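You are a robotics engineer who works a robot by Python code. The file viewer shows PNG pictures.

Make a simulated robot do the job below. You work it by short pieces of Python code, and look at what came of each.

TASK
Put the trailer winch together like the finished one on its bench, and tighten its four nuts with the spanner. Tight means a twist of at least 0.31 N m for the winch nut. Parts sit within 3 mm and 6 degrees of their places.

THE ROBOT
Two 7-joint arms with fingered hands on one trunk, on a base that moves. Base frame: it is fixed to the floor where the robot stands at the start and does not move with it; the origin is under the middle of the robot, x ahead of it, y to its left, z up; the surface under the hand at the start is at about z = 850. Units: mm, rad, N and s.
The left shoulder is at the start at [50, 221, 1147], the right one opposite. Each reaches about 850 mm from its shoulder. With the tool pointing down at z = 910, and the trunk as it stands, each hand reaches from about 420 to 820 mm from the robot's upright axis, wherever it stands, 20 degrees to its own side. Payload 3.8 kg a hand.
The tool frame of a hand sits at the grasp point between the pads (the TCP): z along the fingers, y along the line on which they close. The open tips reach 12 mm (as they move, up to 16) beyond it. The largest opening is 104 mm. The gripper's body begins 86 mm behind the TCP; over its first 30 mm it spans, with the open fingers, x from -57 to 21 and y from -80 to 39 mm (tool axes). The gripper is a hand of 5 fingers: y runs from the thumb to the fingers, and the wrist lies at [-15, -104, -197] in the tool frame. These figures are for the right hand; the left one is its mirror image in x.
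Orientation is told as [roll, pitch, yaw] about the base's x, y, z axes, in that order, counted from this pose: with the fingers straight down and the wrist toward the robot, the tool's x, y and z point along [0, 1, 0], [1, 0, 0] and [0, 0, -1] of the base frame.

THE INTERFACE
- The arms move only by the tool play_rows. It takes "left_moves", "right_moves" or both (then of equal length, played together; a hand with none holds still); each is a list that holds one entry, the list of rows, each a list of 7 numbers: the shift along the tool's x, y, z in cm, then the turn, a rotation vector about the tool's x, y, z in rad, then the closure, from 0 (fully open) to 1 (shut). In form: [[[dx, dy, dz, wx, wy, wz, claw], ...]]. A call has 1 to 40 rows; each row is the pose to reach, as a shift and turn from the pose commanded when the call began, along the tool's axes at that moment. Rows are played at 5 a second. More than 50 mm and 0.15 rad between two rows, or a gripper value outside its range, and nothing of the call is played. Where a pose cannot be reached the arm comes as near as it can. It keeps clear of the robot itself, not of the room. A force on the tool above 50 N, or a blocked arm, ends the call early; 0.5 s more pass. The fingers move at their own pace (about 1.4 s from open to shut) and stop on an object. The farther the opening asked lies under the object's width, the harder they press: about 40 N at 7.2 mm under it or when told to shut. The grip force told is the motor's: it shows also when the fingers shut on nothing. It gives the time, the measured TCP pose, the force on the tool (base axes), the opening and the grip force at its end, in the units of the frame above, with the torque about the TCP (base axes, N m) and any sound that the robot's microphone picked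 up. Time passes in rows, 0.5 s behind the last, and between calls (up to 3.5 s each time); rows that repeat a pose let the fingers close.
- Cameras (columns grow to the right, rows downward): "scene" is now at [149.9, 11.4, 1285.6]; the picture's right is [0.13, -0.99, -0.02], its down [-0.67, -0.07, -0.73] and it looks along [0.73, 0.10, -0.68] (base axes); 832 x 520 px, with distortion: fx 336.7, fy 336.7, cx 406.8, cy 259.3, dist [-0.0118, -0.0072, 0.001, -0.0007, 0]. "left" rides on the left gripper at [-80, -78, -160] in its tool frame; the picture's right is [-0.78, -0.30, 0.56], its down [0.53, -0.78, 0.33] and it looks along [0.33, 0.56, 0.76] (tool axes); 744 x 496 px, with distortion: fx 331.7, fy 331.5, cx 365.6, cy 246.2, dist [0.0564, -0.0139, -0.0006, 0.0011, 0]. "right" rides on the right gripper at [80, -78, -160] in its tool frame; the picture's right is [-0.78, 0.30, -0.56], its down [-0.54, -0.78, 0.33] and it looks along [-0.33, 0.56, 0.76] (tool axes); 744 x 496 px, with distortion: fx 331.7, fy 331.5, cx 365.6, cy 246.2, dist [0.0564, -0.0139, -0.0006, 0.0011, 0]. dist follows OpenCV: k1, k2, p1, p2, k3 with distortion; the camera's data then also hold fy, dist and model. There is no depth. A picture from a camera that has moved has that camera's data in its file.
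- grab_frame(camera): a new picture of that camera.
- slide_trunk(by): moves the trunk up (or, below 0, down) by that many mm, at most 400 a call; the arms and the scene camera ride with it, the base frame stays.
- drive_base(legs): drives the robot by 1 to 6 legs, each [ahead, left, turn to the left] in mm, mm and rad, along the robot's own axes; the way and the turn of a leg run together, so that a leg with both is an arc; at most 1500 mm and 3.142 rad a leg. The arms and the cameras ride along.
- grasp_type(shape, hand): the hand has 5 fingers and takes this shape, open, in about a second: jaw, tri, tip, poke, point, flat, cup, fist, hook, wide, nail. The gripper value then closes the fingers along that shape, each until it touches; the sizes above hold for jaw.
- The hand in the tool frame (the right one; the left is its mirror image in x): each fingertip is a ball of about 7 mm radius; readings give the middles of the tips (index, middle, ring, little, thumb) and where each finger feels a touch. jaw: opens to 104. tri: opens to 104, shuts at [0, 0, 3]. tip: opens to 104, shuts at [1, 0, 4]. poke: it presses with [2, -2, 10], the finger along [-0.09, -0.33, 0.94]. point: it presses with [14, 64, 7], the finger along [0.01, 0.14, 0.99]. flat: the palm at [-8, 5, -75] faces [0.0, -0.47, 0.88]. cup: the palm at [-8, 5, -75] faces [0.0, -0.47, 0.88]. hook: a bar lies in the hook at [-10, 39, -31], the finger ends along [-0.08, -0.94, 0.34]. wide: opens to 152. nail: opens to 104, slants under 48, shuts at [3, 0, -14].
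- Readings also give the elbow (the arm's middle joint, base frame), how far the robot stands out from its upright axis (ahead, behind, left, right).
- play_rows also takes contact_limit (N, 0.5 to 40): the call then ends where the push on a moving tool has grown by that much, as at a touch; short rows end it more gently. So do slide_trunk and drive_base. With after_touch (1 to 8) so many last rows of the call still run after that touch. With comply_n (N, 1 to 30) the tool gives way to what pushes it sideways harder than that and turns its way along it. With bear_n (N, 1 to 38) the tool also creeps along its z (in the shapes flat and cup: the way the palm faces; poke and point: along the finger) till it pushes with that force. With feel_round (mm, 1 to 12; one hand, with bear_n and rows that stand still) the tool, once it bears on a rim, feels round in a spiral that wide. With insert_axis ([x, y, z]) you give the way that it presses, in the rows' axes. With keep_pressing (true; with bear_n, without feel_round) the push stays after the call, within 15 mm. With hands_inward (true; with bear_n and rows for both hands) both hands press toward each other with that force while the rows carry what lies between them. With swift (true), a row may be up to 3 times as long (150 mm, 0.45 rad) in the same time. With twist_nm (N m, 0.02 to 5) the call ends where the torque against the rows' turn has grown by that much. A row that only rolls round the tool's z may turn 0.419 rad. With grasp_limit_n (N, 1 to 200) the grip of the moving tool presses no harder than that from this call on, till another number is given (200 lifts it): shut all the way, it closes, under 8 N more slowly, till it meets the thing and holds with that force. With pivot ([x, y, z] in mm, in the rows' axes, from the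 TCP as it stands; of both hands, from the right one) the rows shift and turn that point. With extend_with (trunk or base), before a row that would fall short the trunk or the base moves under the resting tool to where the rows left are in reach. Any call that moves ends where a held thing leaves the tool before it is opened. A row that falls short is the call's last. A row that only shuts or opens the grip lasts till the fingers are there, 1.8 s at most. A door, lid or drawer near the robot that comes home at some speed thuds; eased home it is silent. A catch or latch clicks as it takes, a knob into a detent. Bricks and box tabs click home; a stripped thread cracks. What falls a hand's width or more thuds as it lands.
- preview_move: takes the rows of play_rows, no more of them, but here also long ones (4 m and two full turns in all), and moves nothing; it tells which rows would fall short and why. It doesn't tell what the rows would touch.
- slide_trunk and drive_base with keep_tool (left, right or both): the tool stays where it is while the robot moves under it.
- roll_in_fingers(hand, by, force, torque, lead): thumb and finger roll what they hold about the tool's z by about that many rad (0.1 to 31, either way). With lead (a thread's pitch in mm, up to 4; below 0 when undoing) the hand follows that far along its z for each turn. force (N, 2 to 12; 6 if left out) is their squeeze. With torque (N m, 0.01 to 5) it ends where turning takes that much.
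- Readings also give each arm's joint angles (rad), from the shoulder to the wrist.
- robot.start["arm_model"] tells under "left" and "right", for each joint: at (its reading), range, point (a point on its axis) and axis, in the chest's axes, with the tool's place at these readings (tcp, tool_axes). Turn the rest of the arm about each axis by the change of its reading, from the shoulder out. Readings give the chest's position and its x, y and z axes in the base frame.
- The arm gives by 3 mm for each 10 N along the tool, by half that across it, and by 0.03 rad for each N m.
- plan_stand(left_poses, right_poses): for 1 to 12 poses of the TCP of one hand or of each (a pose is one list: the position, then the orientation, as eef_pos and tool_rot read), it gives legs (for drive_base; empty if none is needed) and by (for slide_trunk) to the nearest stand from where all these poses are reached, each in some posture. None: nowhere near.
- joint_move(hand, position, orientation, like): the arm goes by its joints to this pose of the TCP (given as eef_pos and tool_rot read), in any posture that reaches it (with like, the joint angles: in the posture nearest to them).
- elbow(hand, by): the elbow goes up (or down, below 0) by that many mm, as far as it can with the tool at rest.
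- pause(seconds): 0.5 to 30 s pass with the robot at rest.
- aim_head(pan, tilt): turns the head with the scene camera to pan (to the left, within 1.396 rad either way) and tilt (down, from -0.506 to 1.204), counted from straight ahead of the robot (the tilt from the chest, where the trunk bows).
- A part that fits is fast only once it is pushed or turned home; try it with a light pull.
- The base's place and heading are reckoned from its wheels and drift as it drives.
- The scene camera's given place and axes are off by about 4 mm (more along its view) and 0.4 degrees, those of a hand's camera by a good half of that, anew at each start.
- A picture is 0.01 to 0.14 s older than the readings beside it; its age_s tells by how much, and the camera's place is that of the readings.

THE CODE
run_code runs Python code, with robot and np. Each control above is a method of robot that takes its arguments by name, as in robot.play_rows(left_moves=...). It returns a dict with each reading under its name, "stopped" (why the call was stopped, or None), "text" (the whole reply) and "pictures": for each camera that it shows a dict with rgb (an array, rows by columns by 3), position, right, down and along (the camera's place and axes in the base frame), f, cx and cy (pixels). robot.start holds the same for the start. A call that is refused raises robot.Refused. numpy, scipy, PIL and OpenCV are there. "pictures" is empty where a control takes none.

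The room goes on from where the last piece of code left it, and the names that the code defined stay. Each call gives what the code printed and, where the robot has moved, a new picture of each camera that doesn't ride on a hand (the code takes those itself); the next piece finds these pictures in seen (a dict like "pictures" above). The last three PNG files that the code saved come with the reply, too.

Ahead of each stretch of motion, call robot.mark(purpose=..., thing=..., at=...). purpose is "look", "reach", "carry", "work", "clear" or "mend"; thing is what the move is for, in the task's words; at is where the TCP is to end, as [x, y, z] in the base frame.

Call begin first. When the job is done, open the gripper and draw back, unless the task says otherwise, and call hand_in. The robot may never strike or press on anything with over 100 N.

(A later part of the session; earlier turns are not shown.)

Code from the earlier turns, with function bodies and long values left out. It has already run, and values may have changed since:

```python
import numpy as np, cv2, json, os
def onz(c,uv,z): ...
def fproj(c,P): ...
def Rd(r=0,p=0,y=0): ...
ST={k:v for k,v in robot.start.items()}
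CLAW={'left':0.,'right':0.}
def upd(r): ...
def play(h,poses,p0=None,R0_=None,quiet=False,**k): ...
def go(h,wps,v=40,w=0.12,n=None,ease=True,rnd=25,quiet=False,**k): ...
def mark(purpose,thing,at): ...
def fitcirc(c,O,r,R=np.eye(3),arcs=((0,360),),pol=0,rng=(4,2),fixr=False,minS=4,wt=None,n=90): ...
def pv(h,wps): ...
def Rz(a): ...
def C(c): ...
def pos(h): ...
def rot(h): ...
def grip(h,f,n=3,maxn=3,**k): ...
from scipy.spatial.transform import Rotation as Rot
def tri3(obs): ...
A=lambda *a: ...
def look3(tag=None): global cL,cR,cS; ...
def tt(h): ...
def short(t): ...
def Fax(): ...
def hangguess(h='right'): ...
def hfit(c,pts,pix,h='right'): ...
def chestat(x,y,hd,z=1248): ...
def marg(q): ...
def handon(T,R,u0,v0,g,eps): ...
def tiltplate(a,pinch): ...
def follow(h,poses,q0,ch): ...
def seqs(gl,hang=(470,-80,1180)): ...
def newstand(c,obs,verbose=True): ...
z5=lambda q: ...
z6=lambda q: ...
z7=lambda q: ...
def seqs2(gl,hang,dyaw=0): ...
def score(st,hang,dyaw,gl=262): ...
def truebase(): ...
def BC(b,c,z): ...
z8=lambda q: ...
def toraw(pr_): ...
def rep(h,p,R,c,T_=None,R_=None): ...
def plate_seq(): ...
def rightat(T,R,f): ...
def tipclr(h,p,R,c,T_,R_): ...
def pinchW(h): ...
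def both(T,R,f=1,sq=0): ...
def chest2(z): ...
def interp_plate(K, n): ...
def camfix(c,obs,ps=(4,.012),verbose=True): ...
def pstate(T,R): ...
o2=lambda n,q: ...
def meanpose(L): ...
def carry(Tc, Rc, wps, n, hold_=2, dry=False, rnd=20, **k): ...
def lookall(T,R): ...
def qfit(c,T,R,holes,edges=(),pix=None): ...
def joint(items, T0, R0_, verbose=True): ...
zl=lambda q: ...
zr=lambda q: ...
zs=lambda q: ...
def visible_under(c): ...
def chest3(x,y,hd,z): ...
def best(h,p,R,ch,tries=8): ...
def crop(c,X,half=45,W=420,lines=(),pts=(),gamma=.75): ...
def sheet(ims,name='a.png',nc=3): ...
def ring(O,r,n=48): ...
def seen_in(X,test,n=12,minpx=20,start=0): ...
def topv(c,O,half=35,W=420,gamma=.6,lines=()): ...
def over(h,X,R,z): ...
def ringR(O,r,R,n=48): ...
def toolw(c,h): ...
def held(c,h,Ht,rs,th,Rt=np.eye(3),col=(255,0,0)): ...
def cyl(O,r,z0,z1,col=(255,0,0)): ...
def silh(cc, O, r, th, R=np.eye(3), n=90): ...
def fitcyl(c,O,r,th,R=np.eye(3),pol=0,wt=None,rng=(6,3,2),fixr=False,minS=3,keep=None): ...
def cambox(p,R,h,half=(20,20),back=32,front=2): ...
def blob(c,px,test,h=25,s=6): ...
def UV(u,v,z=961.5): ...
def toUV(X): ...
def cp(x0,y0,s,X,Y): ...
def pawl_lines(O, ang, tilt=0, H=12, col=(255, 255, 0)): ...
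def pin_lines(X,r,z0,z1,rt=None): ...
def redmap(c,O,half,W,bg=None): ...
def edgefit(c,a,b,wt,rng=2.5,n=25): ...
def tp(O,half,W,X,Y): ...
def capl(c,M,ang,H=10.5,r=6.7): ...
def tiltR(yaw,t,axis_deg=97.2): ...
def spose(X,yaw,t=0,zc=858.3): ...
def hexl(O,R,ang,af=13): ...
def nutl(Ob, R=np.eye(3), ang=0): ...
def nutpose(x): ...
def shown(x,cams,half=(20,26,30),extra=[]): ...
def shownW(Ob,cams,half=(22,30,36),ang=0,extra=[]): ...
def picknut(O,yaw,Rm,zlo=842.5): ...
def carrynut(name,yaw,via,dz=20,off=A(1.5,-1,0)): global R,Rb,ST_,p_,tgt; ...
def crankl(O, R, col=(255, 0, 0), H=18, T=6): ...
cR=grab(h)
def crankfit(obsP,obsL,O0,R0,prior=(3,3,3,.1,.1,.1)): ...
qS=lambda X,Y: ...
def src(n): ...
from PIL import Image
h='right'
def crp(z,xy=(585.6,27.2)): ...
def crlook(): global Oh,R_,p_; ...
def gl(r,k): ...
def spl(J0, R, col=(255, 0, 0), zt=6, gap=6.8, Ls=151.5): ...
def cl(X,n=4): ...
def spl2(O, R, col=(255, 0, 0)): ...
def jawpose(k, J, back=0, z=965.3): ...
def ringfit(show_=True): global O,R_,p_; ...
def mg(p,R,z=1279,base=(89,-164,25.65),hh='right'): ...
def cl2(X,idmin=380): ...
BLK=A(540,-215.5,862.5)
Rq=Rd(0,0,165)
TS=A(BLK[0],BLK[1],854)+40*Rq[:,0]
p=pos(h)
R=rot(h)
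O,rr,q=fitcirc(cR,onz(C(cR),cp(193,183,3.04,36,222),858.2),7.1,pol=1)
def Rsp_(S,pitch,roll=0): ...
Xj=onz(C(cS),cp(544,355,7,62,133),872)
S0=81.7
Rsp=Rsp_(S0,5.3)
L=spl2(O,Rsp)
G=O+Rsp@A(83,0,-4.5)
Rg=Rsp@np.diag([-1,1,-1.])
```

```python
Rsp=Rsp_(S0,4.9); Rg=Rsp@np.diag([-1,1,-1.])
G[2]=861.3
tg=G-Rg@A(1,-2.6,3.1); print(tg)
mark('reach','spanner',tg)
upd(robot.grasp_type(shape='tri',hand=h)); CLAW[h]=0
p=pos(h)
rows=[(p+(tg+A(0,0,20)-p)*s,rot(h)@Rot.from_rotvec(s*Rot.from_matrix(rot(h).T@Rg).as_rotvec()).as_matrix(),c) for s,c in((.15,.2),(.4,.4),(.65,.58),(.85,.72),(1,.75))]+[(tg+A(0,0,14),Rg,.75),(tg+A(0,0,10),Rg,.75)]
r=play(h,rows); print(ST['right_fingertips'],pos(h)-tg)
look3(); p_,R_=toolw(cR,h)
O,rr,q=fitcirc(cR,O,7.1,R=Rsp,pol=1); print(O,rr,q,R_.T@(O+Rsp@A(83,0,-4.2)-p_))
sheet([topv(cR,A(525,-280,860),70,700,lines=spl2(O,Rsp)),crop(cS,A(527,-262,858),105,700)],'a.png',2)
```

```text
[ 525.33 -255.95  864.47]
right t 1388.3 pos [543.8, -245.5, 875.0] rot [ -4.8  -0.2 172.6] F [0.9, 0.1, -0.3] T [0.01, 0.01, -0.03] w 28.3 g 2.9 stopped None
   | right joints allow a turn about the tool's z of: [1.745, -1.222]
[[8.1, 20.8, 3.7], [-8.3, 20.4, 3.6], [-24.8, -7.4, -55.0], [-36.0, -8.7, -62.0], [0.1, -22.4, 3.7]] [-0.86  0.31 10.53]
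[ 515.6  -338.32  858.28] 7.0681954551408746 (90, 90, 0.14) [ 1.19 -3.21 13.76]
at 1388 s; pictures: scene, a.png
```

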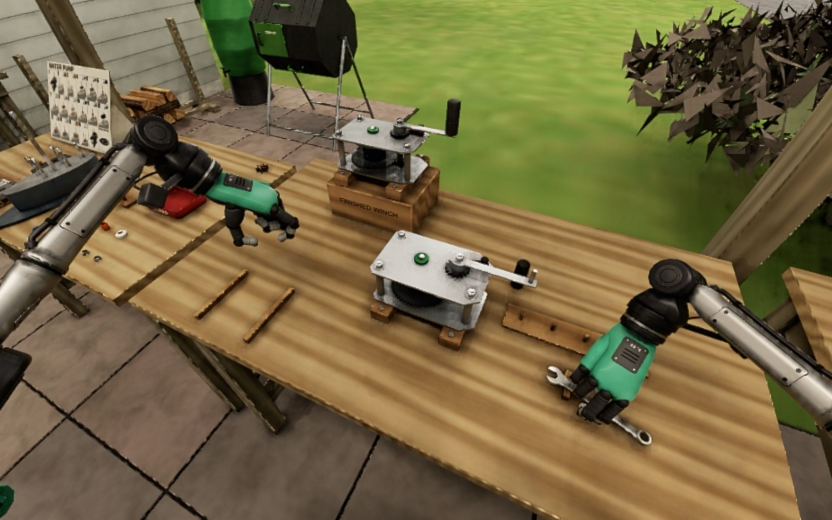

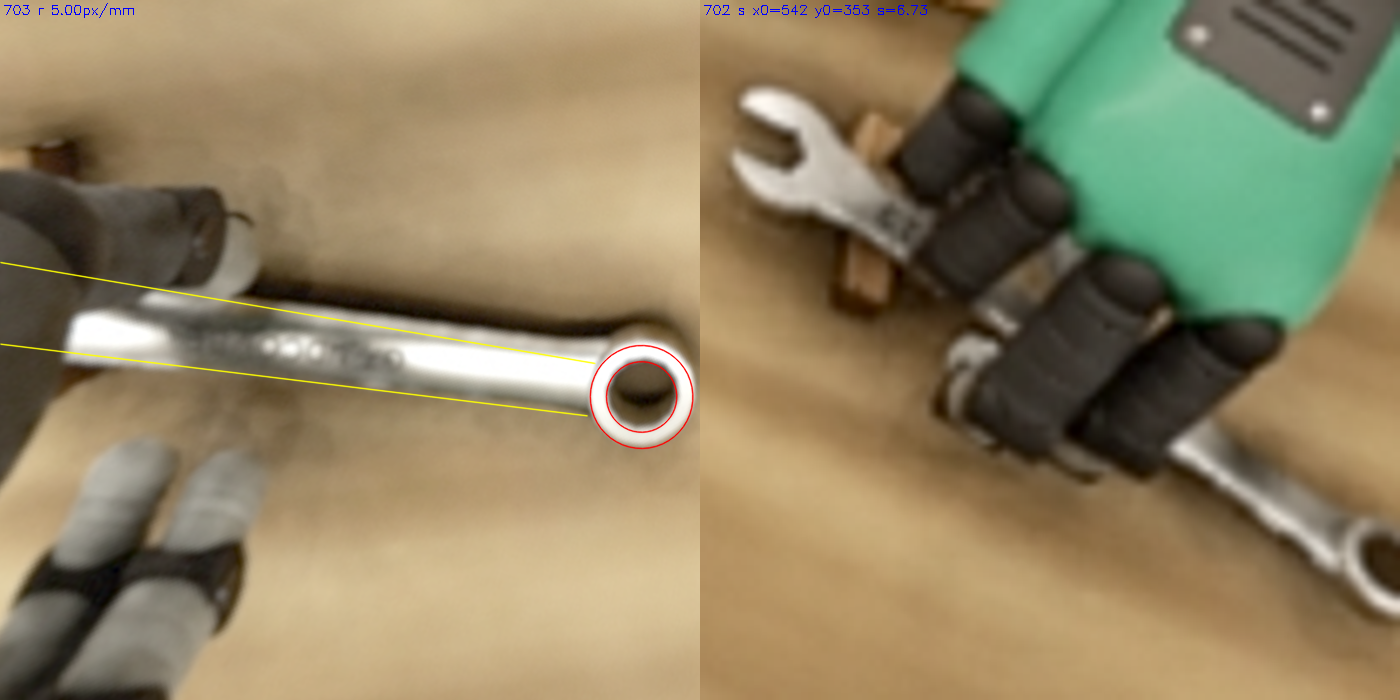

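```python
p=pos(h); Rsp=Rsp_(82.4,4.9); Rg=Rsp@np.diag([-1,1,-1.])
tg=A(p[0]+.2,p[1]+.2,864.3)
r=go(h,[(tg,Rg,.77)],v=4,contact_limit=3); print(pos(h)-tg)
r=grip(h,18); print(tt(h),ST['right_fingertips'],pos(h))
look3(); p_,R_=toolw(cR,h)
O,rr,q=fitcirc(cR,O,7.1,R=Rsp,pol=1); print(O,rr,q,R_.T@(O-p_))
sheet([topv(cR,A(525,-280,860),70,700,lines=spl2(O,Rsp)),crop(cS,A(527,-262,858),105,700,lines=spl2(O,Rsp))],'a.png',2)
```

```text
right t 1389.7 pos [544.3, -246.6, 863.5] rot [ -5.1   0.2 173.1] F [1.1, -0.3, -0.1] T [-0.02, 0.07, 0.03] w 24.2 g 0.0 stopped None
   | right joints allow a turn about the tool's z of: [1.745, -1.222]
[ 0.28 -1.31 -0.8 ]
right t 1391.6 pos [544.4, -246.6, 863.4] rot [ -5.1   0.2 173.1] F [0.7, -0.1, -0.4] T [0.03, 0.01, 0.01] w 3.7 g 18.4 stopped None
   | left_mean force: [-0.12, 0.0, 0.12]
   | right_mean force: [-0.12, -0.15, 0.09]
   | right_touch: [[7.8, 6.5, -15.1], -, -, -, -]
   | right joints allow a turn about the tool's z of: [1.745, -1.222]
   tips [[9.1, 2.7, 3.3], [-9.9, 3.1, 0.0], [-25.0, -7.0, -63.0], [-36.2, -7.2, -68.2], [0.4, -0.6, -1.3]] q [0.494, 0.871, -0.668, 1.553, 1.538, -1.777, -2.155]
[7.8, 6.5, -15.1] None None [[9.1, 2.7, 3.3], [-9.9, 3.1, 0.0], [-25.0, -7.0, -63.0], [-36.2, -7.2, -68.2], [0.4, -0.6, -1.3]] [ 525.06 -256.75  863.4 ]
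[ 515.6  -338.32  858.28] 7.1 (0, 0, nan) [82.23 -1.58 -2.19]
at 1392 s; pictures: scene, a.png
```

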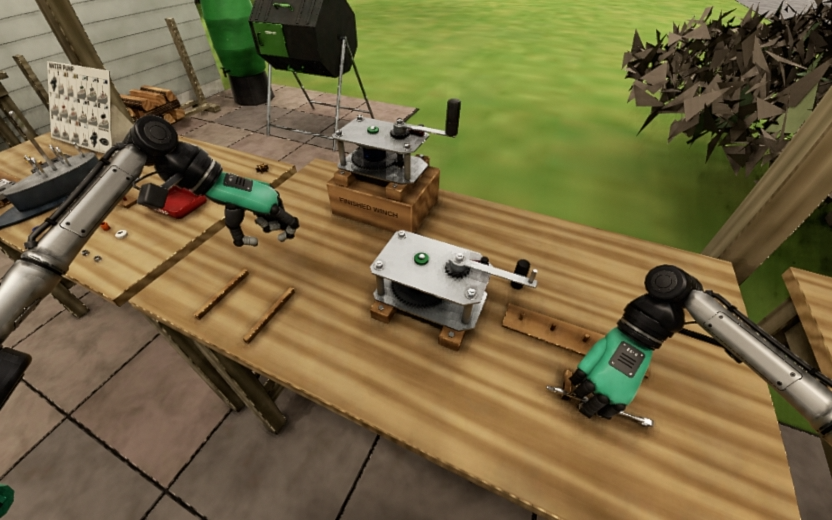

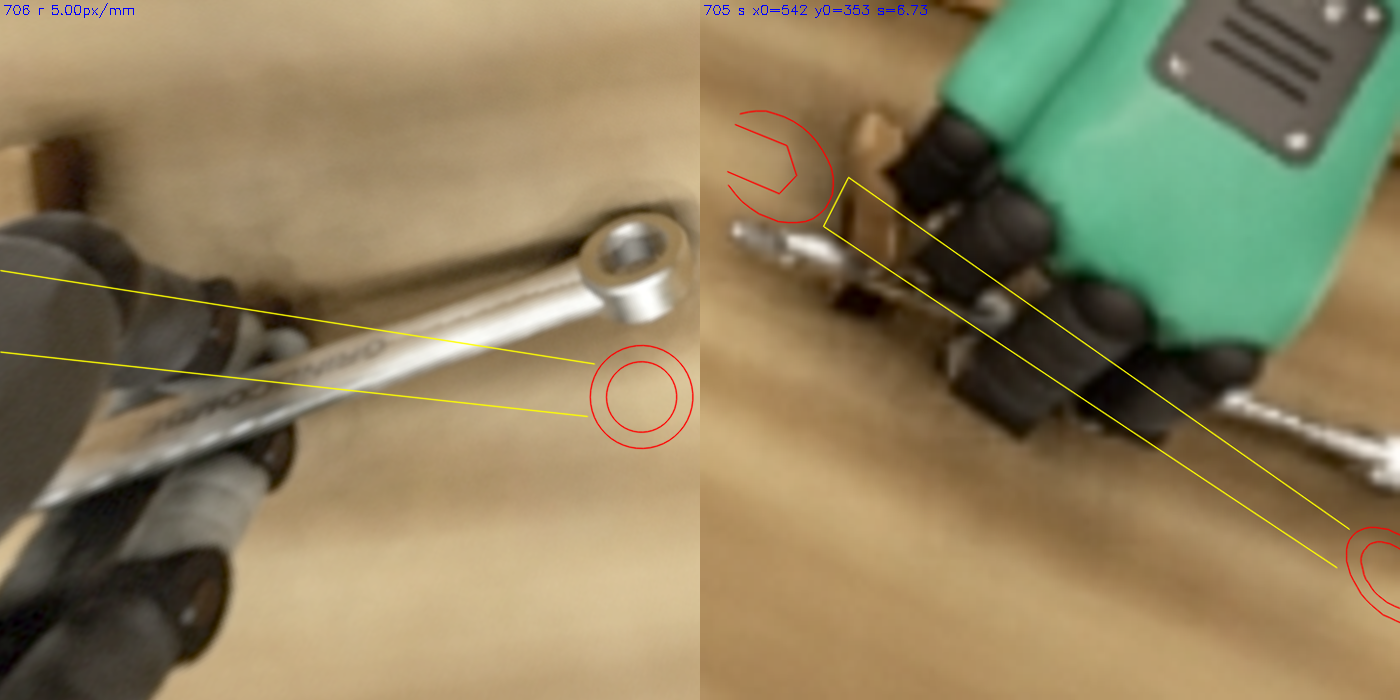

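```python
Image.fromarray(cR['rgb']).resize((1488,992),Image.LANCZOS).save('b.png')
sheet([crop(cR,A(535,-290,868),75,900),crop(cS,A(530,-268,865),110,900)],'a.png',2)
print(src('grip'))
```

```text
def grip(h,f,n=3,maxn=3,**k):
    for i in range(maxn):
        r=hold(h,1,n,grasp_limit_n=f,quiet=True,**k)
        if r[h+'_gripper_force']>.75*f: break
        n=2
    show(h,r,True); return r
at 1392 s; pictures: b.png, a.png
```

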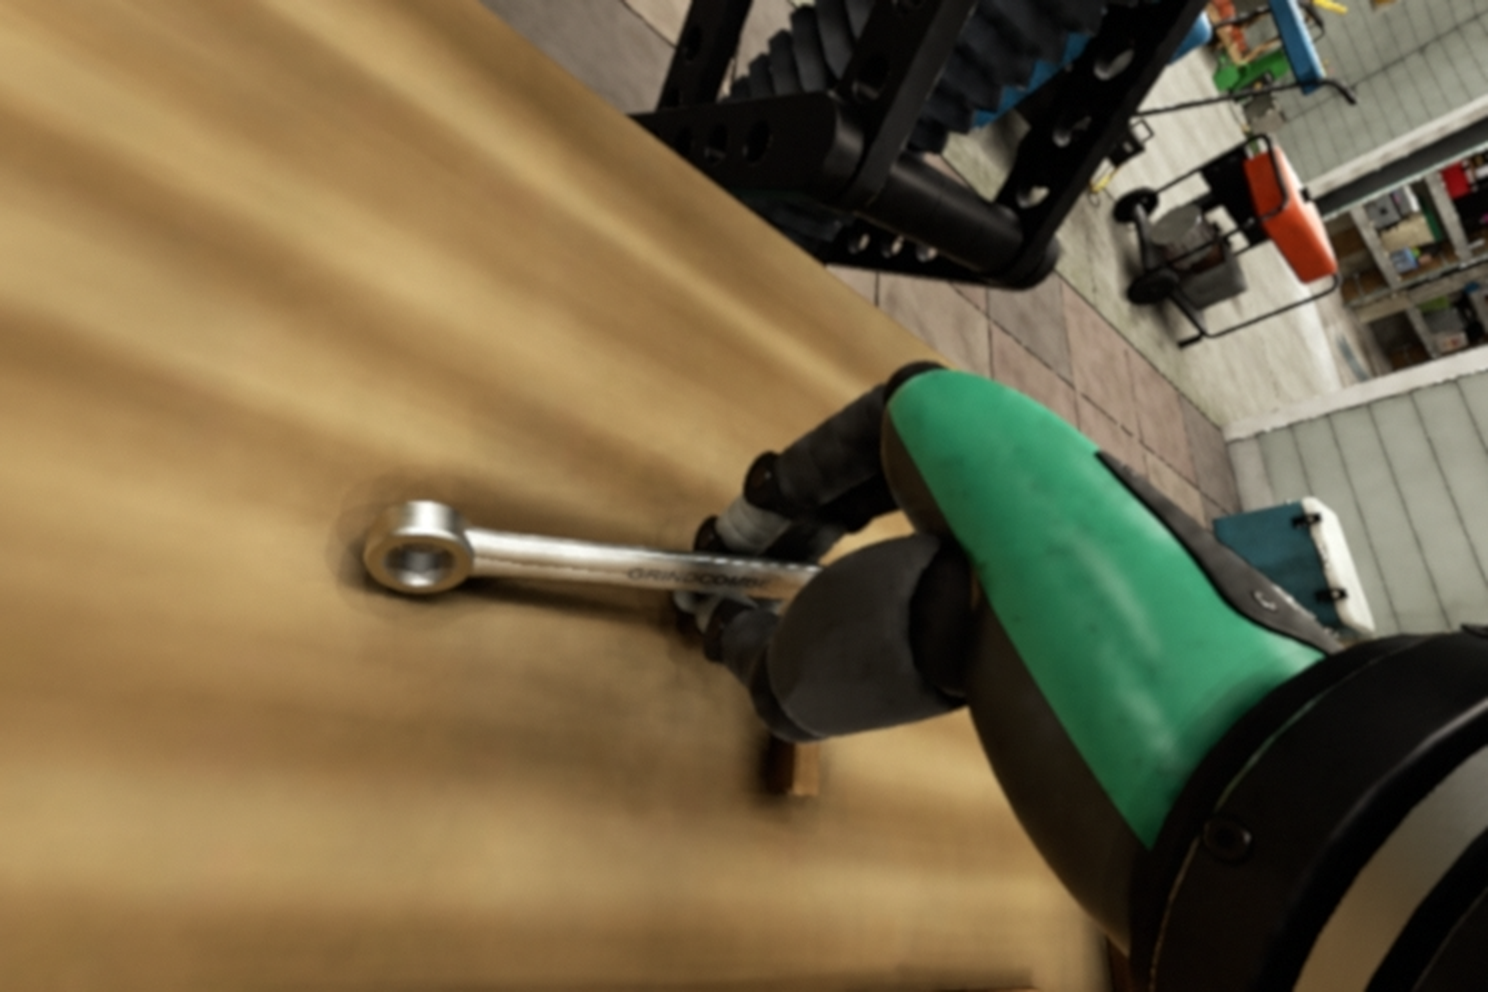

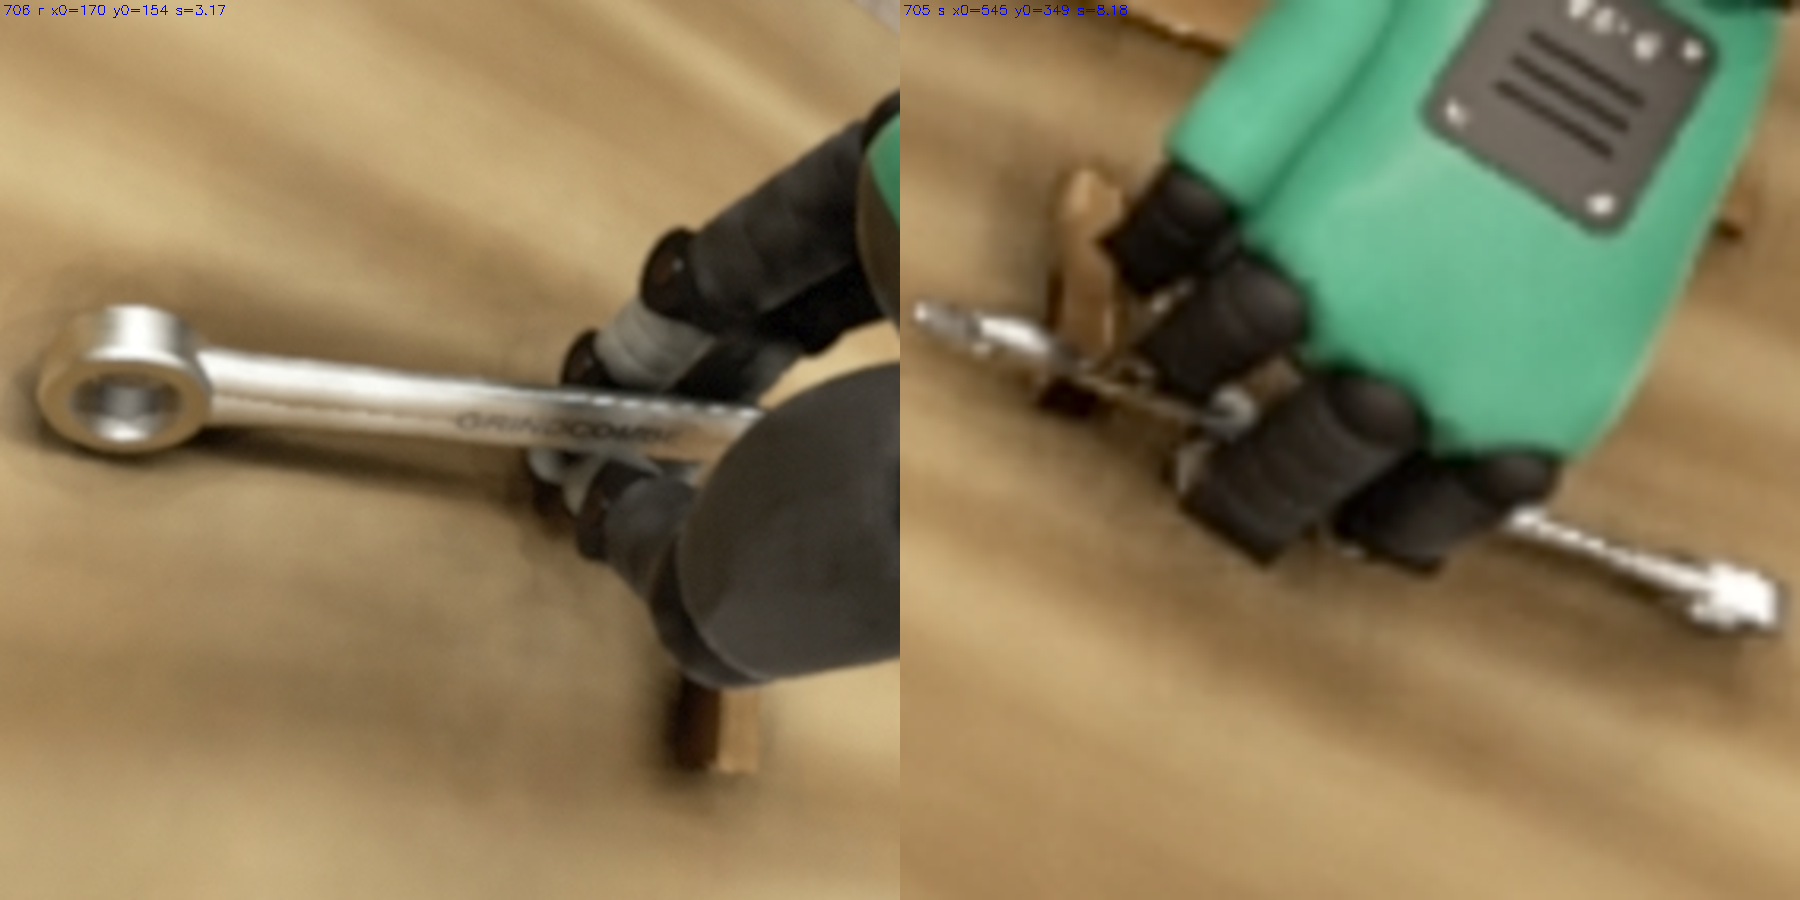

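```python
Xr,e=tri3([(C(cR),cp(170,154,3.17,128,378)),(C(cS),cp(545,349,8.18,835,597))]); print(Xr,e)
Xm,e=tri3([(C(cR),cp(170,154,3.17,420,412)),(C(cS),cp(545,349,8.18,610,518))]); print(Xm,e)
for z in (870,878,886,894):
    X=onz(C(cS),cp(545,349,8.18,55,325),z); print(z,X,np.linalg.norm(X-Xr),np.degrees(np.arctan2(*(X-Xr)[[1,0]])), R_.T@((X*83+Xr*70)/153-p_))
```

```text
[ 542.16 -337.69  861.17] [0.4, 0.4]
[ 531.14 -296.28  867.2 ] [1.0, 1.0]
870 [ 512.31 -192.15  870.  ] 148.83126448841728 101.59026596647895 [ 1.61 -1.17 -2.71]
878 [ 507.39 -191.08  878.  ] 151.61321916374516 103.34200947153062 [ 1.01  1.54 -7.02]
886 [ 502.47 -190.01  886.  ] 154.92294158946152 105.04389548270544 [  0.41   4.25 -11.33]
894 [ 497.54 -188.94  894.  ] 158.7274207748456 106.69514850595496 [ -0.2    6.96 -15.64]
at 1392 s; pictures: none, as the robot has not moved
```

```python
p=pos(h); R=rot(h); q_=p+A(27,2,0)
mark('mend','spanner',q_)
rows=[(p+(q_-p)*s,R,1) for s in (.08,.25,.5,.75,.92,1)]+[(q_,R,c) for c in (.96,.92,.88,.84,.8,.76,.74)]
r=play(h,rows); print(ST['right_fingertips'],pos(h))
look3(); p_,R_=toolw(cR,h)
sheet([crop(cR,A(545,-290,860),75,900),crop(cS,A(545,-262,860),110,900)],'a.png',2)
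```

```text
right t 1395.3 pos [571.7, -244.1, 864.9] rot [ -5.1   0.2 173.1] F [-0.1, -0.4, -0.5] T [0.0, 0.01, -0.05] w 27.5 g 0.0 stopped None
   | left_mean force: [-0.11, -0.05, 0.0]
   | right_mean force: [-0.01, 0.14, -0.34]
   | right joints allow a turn about the tool's z of: [4.538, -1.222]
[[8.7, 19.7, 4.2], [-9.1, 19.9, 4.0], [-25.5, -6.4, -55.4], [-36.4, -8.4, -62.0], [0.5, -20.8, 2.9]] [ 552.39 -254.64  864.9 ]
at 1395 s; pictures: scene, a.png
```

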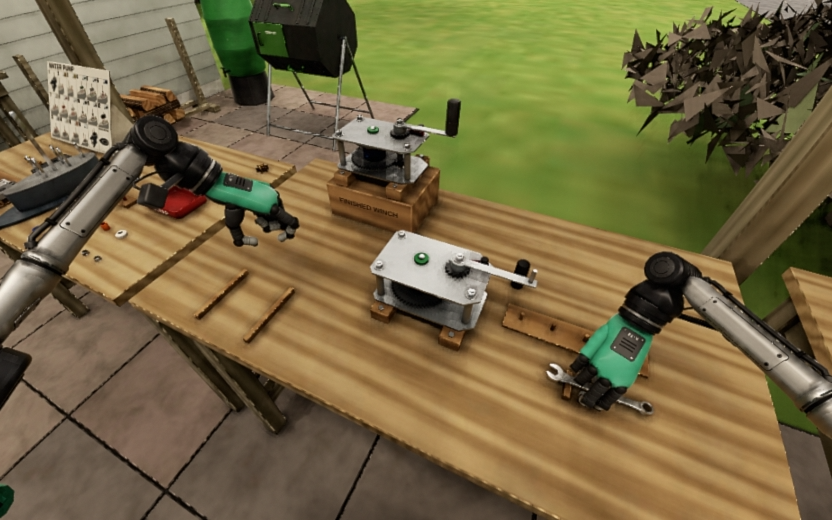

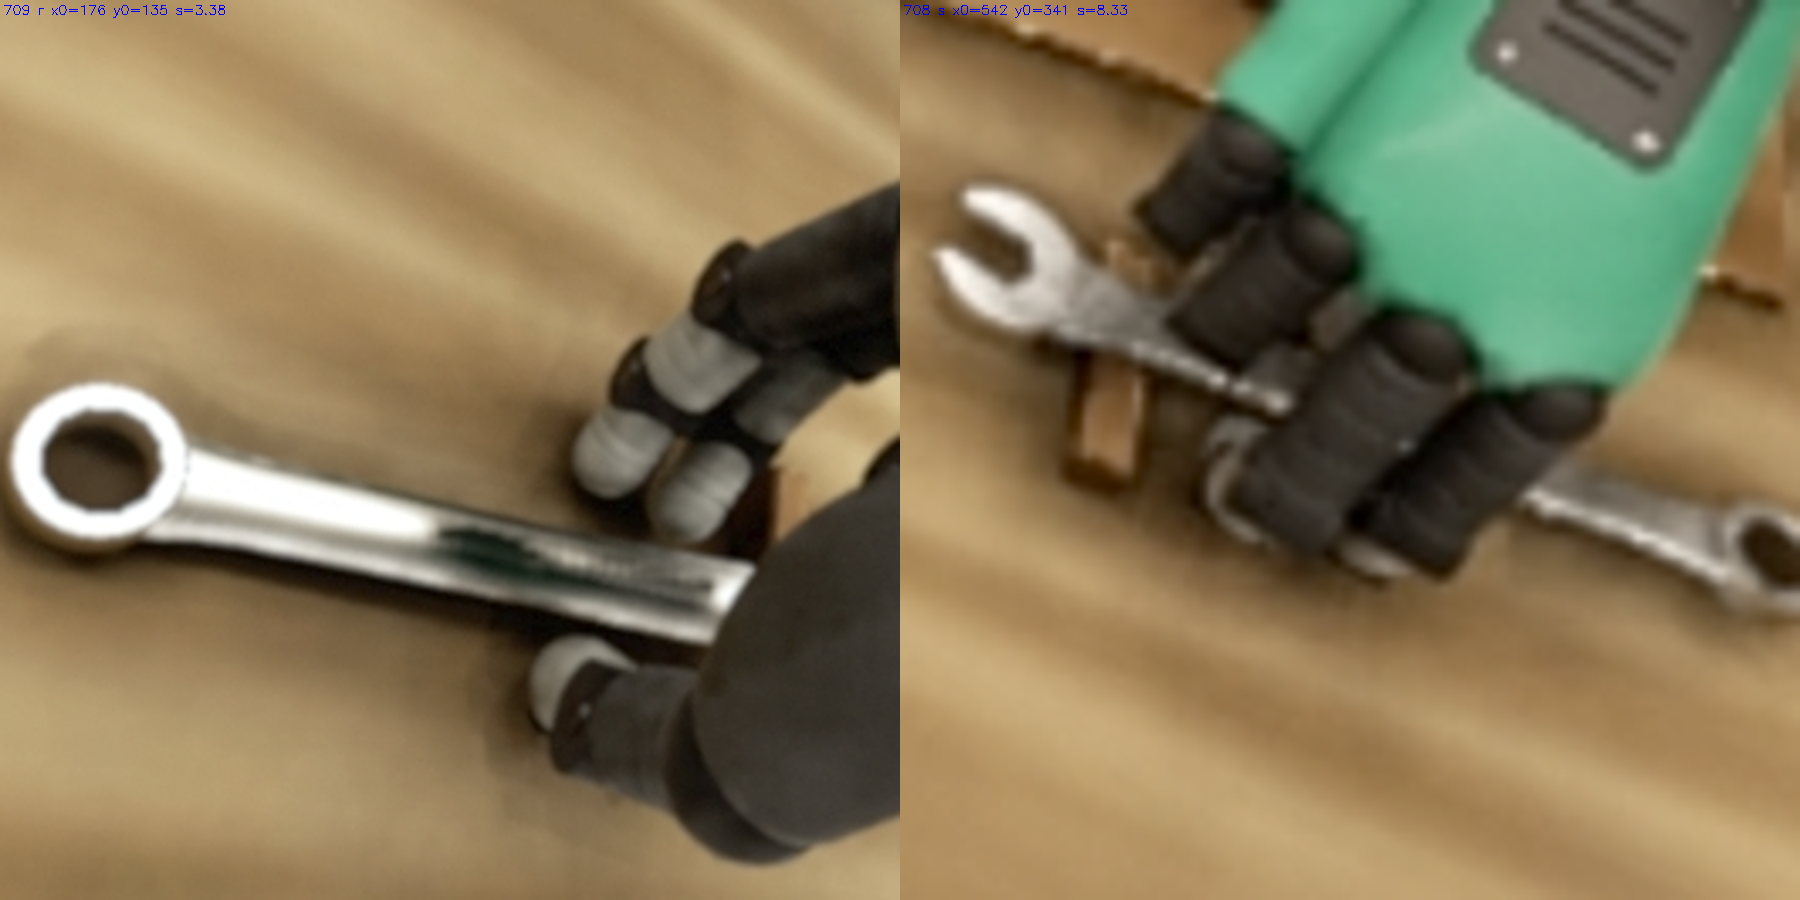

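```python
O,rr,q=fitcirc(cR,onz(C(cR),cp(176,135,3.38,100,460),858.7),7.1,R=Rsp_(97,4.9),pol=1); print(O,rr,q)
qs=fitcirc(cS,O,7.1,R=Rsp_(97,4.9),pol=1); print(qs)
print(tri3([(C(cR),fproj(C(cR),O)[0]),(C(cS),fproj(C(cS),qs[0])[0])]))
S0=98; Rsp=Rsp_(S0,4.9); L=spl2(O,Rsp)
blk=np.array([BLK+Rz(np.radians(7))@A(a,b,0) for a,b in((25,5),(25,-5),(-25,-5),(-25,5),(25,5))])
L2=L+[(blk,(0,255,0))]
sheet([crop(cR,O+Rsp@A(45,0,0),62,900,lines=L2),crop(cS,O+Rsp@A(135,0,0),40,900,lines=L2),crop(cR,O+Rsp@A(80,0,0),22,900,lines=L2),crop(cS,O+Rsp@A(20,0,0),40,900,lines=L2)],'a.png',2)
```

```text
[ 567.92 -336.92  858.73] 7.122117373731493 (90, 89, 0.18)
(array([ 568.51, -336.06,  858.79]), np.float64(6.765239069506923), (90, 89, 0.12))
(array([ 568.22, -336.49,  858.89]), [0.5, 0.5])
at 1395 s; pictures: a.png
```

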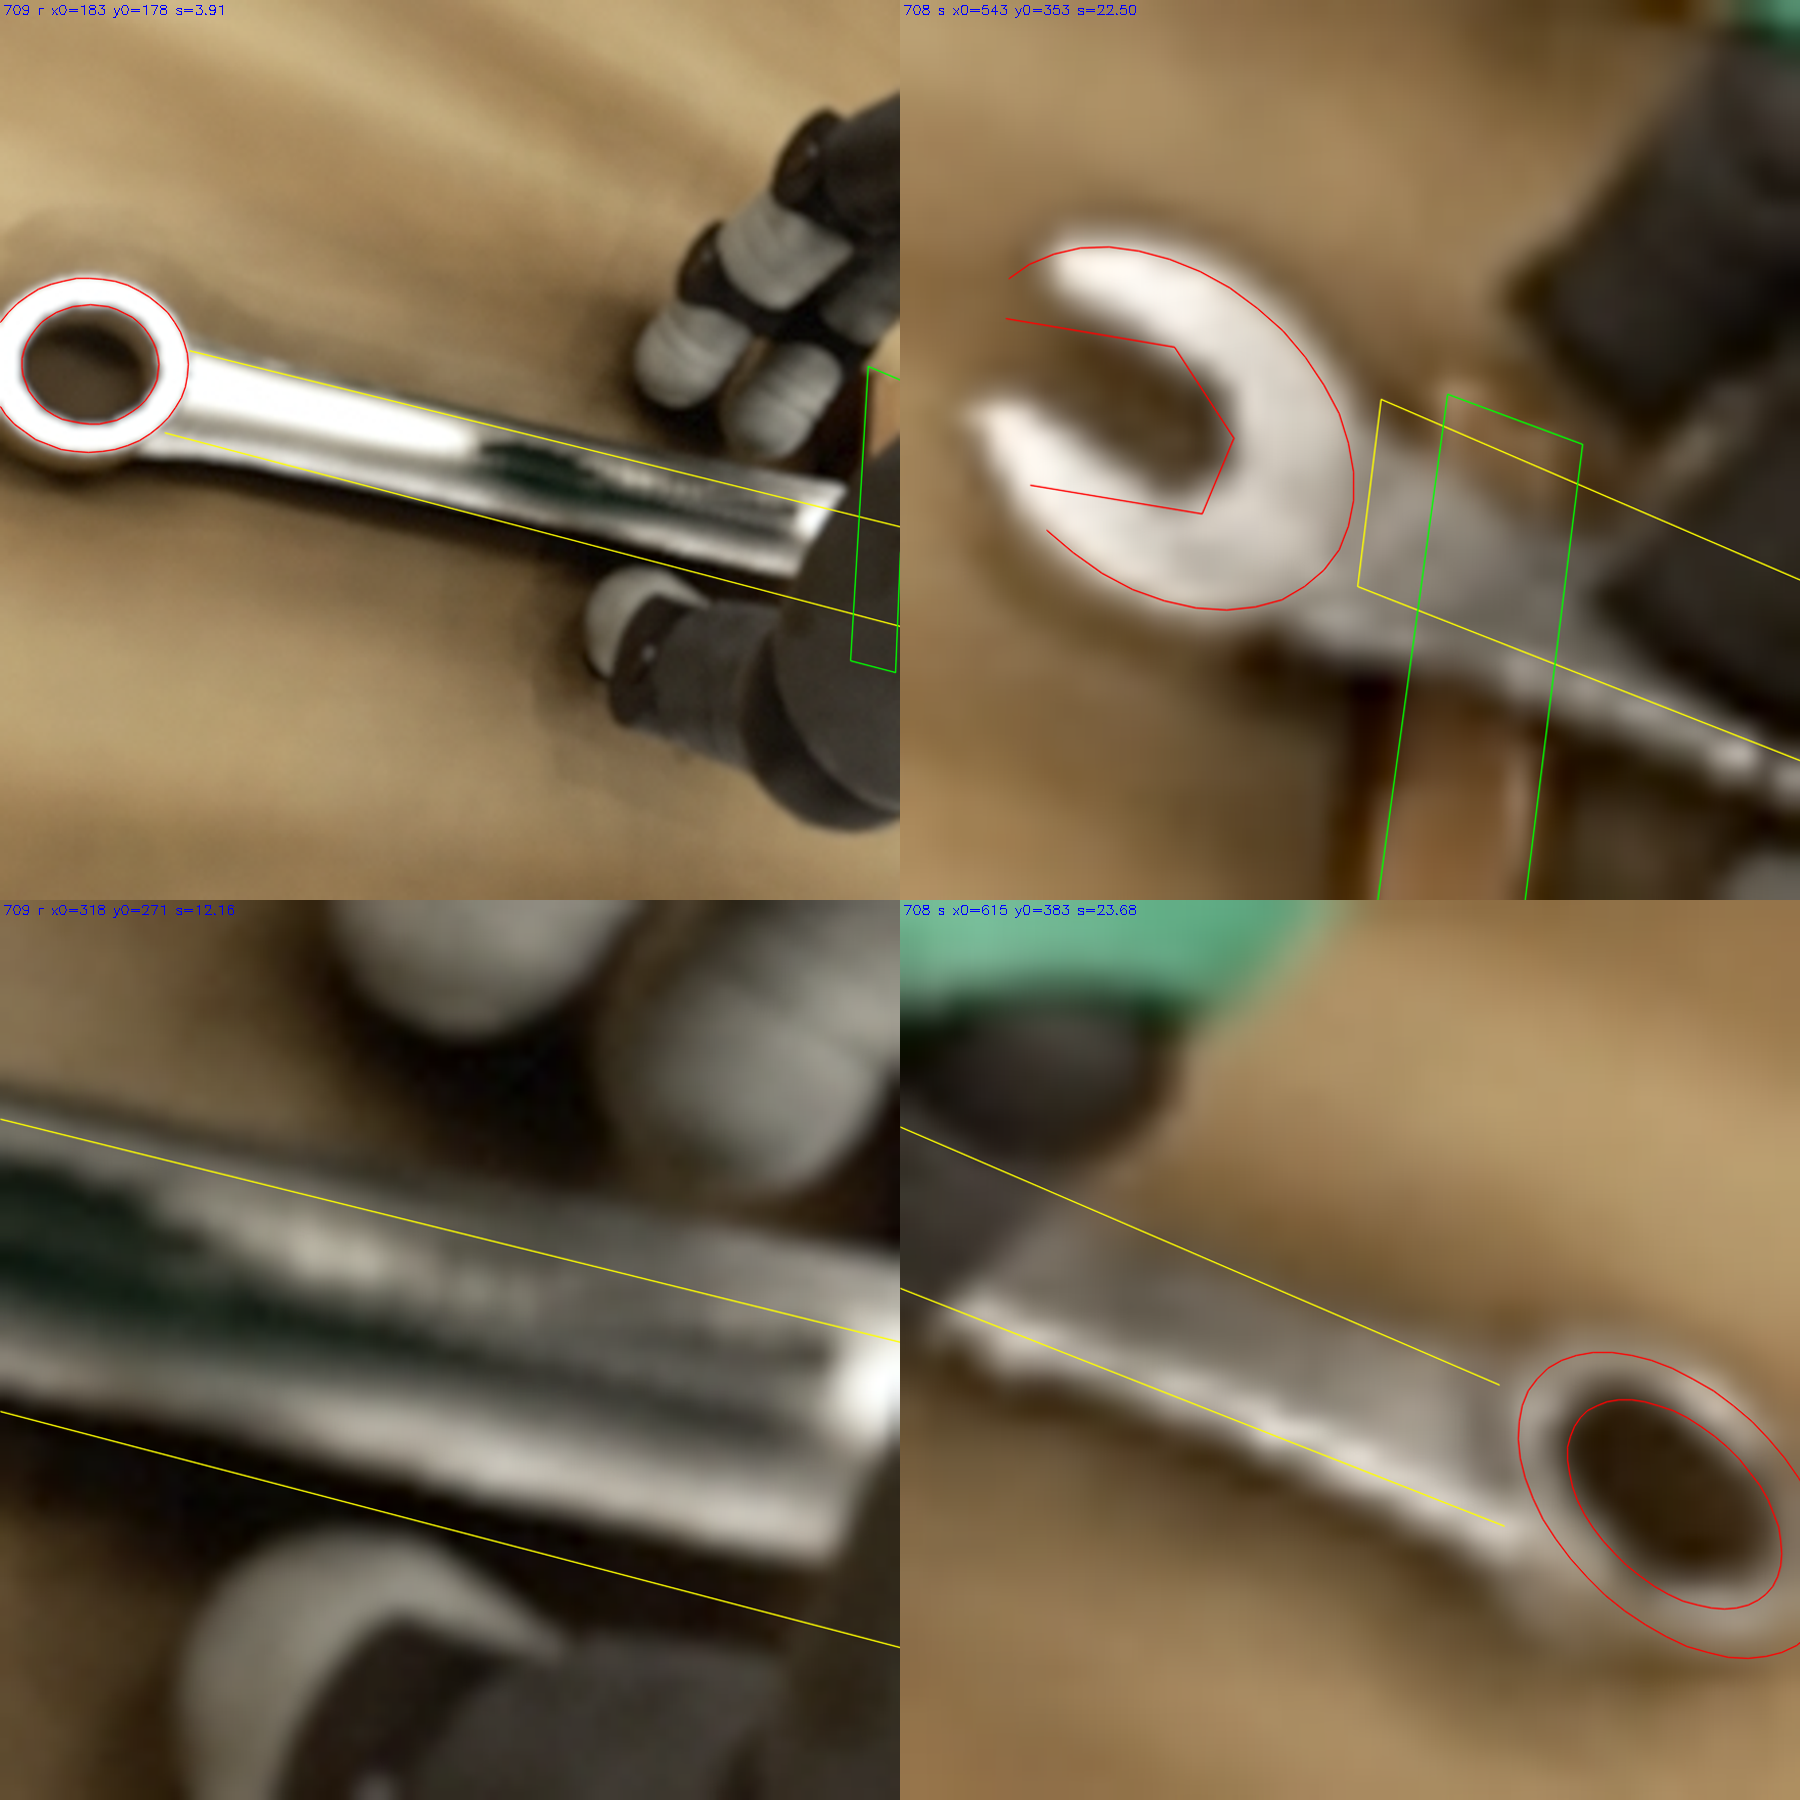

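```python
FLIP=-1
def spl2(O,R,col=(255,0,0)):
    Rj=R@Rz(np.radians(15.5*FLIP)); Jt=O+R@A(152.8,2.8*FLIP,-1.2); gap=6.8
    jaw=np.array([[9,gap,0],[-4,gap,0],[-7.5,0,0],[-4,-gap,0],[9,-gap,0]])
    sh=np.array([[10,5.3,-4],[135,8.2,-4],[135,-8.2,-4],[10,-5.3,-4]])
    a=np.radians(np.linspace(45,315,30)); hd=np.c_[-2+14.5*np.cos(a),14.5*np.sin(a),0*a]
    return [(Jt+jaw@Rj.T,col),(Jt+hd@Rj.T,col),(O+sh@R.T,(255,255,0)),(ringR(O,10.3,R),col),(ringR(O,7.05,R),col)]
S0=99.7; Rsp=Rsp_(S0,4.9); G=O+Rsp@A(83,0,-4); print(G)
RT=np.diag([-1,1,-1.])@Rot.from_euler('x',-2.7,degrees=True).as_matrix()   # tool axes in the spanner's axes
Rg=Rsp@RT; print([(Rg@x)[2] for x in (A(0,13,4.1),A(0,-15,2.8))])
tg=G-Rg@A(1,-1.5,3.45); print(tg,short(pv(h,[(tg,Rg)])))
mark('reach','spanner',tg)
r=go(h,[(tg,Rg,.76)],v=4,w=.07); print(pos(h)-tg,ST['right_fingertips'])
look3(); p_,R_=toolw(cR,h)
O,rr,q=fitcirc(cR,O,7.1,R=Rsp,pol=1); print(O,rr,q,R_.T@(O+Rsp@A(83,0,-4)-p_))
L2=spl2(O,Rsp)
sheet([crop(cR,O+Rsp@A(45,0,0),62,900,lines=L2),crop(cS,O+Rsp@A(115,0,0),60,900,lines=L2)],'a.png',2)
```

```text
[ 553.93 -255.06  861.83]
[np.float64(-3.4703350585550172), np.float64(-3.490684198099047)]
[ 552.5  -254.6   865.42] every row is in reach
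right t 1397.2 pos [572.0, -243.9, 865.0] rot [  -4.9   -2.6 -169.5] F [0.5, 0.6, -0.7] T [0.02, -0.02, 0.0] w 22.9 g 0.0 stopped None
   | right joints allow a turn about the tool's z of: [2.094, -0.698]
[ 0.2   0.16 -0.42] [[9.7, 19.0, 4.0], [-9.6, 19.3, 3.4], [-25.5, -6.4, -55.4], [-36.4, -8.4, -62.0], [-0.2, -19.6, 2.2]]
[ 568.03 -338.34  858.6 ] 7.124772093383588 (90, 90, 0.16) [ 2.51 -1.13  3.04]
at 1397 s; pictures: scene, a.png
```

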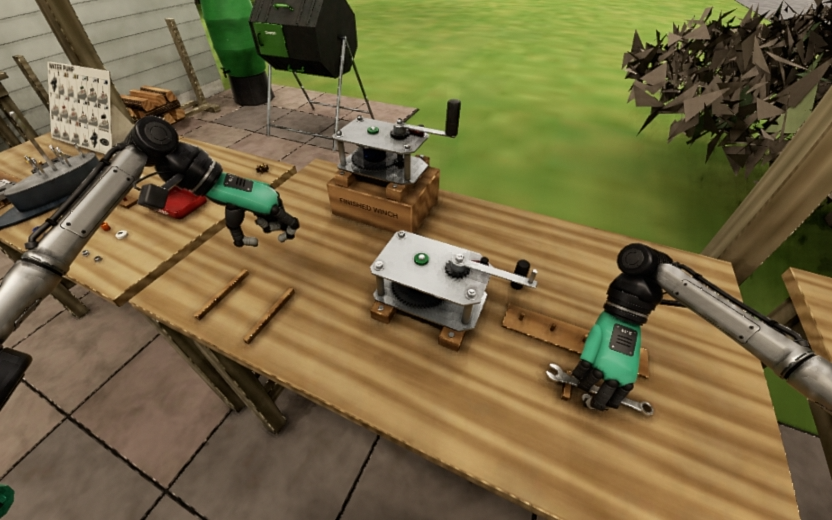

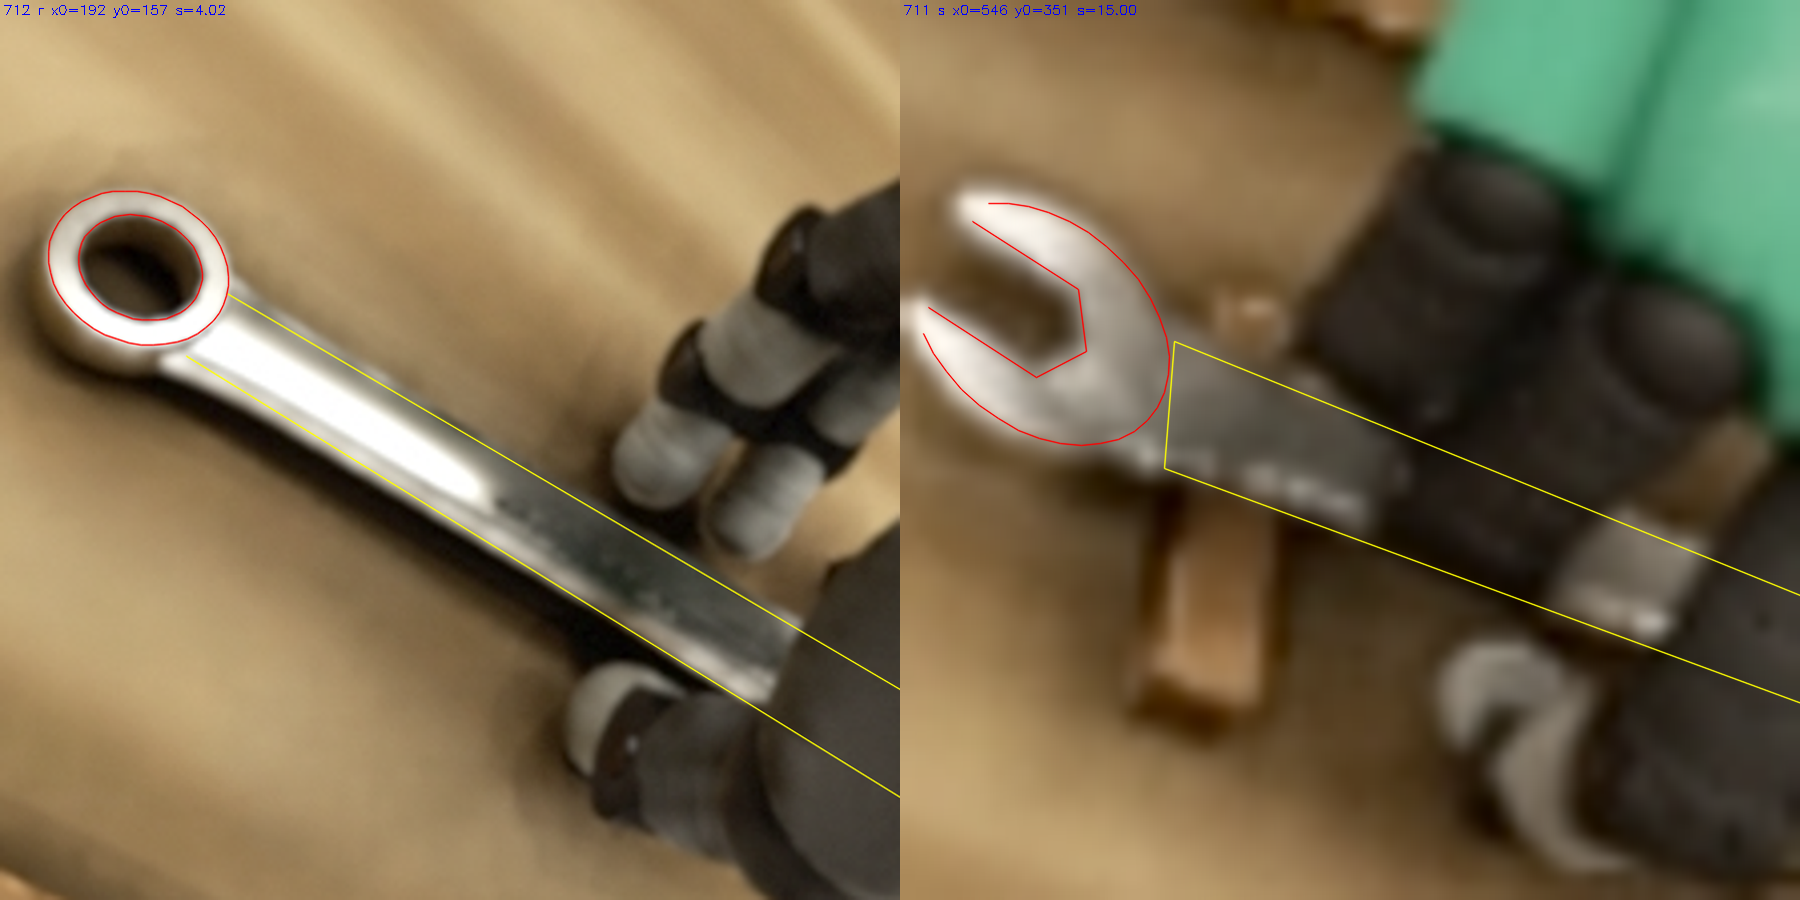

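```python
p=pos(h); R=rot(h)
r=play(h,[(p+A(0,0,1.2),R,.8)]+[(p+A(0,0,1.2),R,1)]*5,grasp_limit_n=5); print(tt(h),ST['right_fingertips'],pos(h))
look3(); p_,R_=toolw(cR,h)
O,rr,q=fitcirc(cR,O,7.1,R=Rsp,pol=1); print(O,rr,q,R_.T@(O-p_))
L2=spl2(O,Rsp)
sheet([crop(cR,O+Rsp@A(45,0,0),62,900,lines=L2),crop(cS,O+Rsp@A(115,0,0),60,900,lines=L2)],'a.png',2)
```

```text
right t 1399.0 pos [571.1, -243.5, 864.8] rot [  -4.9   -2.6 -169.6] F [0.4, -0.8, 0.1] T [-0.02, 0.01, 0.0] w 10.8 g 4.6 stopped None
   | left_mean force: [-0.37, -0.01, 0.1]
   | right_mean force: [0.15, 0.04, 0.36]
   | right_touch: [[9.2, 6.0, 4.0], [-8.8, 5.9, 5.2], -, -, [0.5, -7.3, 2.4]]
   | right joints allow a turn about the tool's z of: [2.094, -0.698]
[9.2, 6.0, 4.0] [-8.8, 5.9, 5.2] [0.5, -7.3, 2.4] [[9.1, 12.3, 3.7], [-8.7, 12.1, 4.0], [-25.7, -7.3, -60.9], [-36.5, -7.5, -66.7], [-0.5, -13.2, 3.1]] [ 551.8  -254.03  864.8 ]
[ 564.7  -338.27  858.66] 7.081003189156249 (81, 81, 0.1) [85.43  1.03 -1.15]
at 1399 s; pictures: scene, a.png
```

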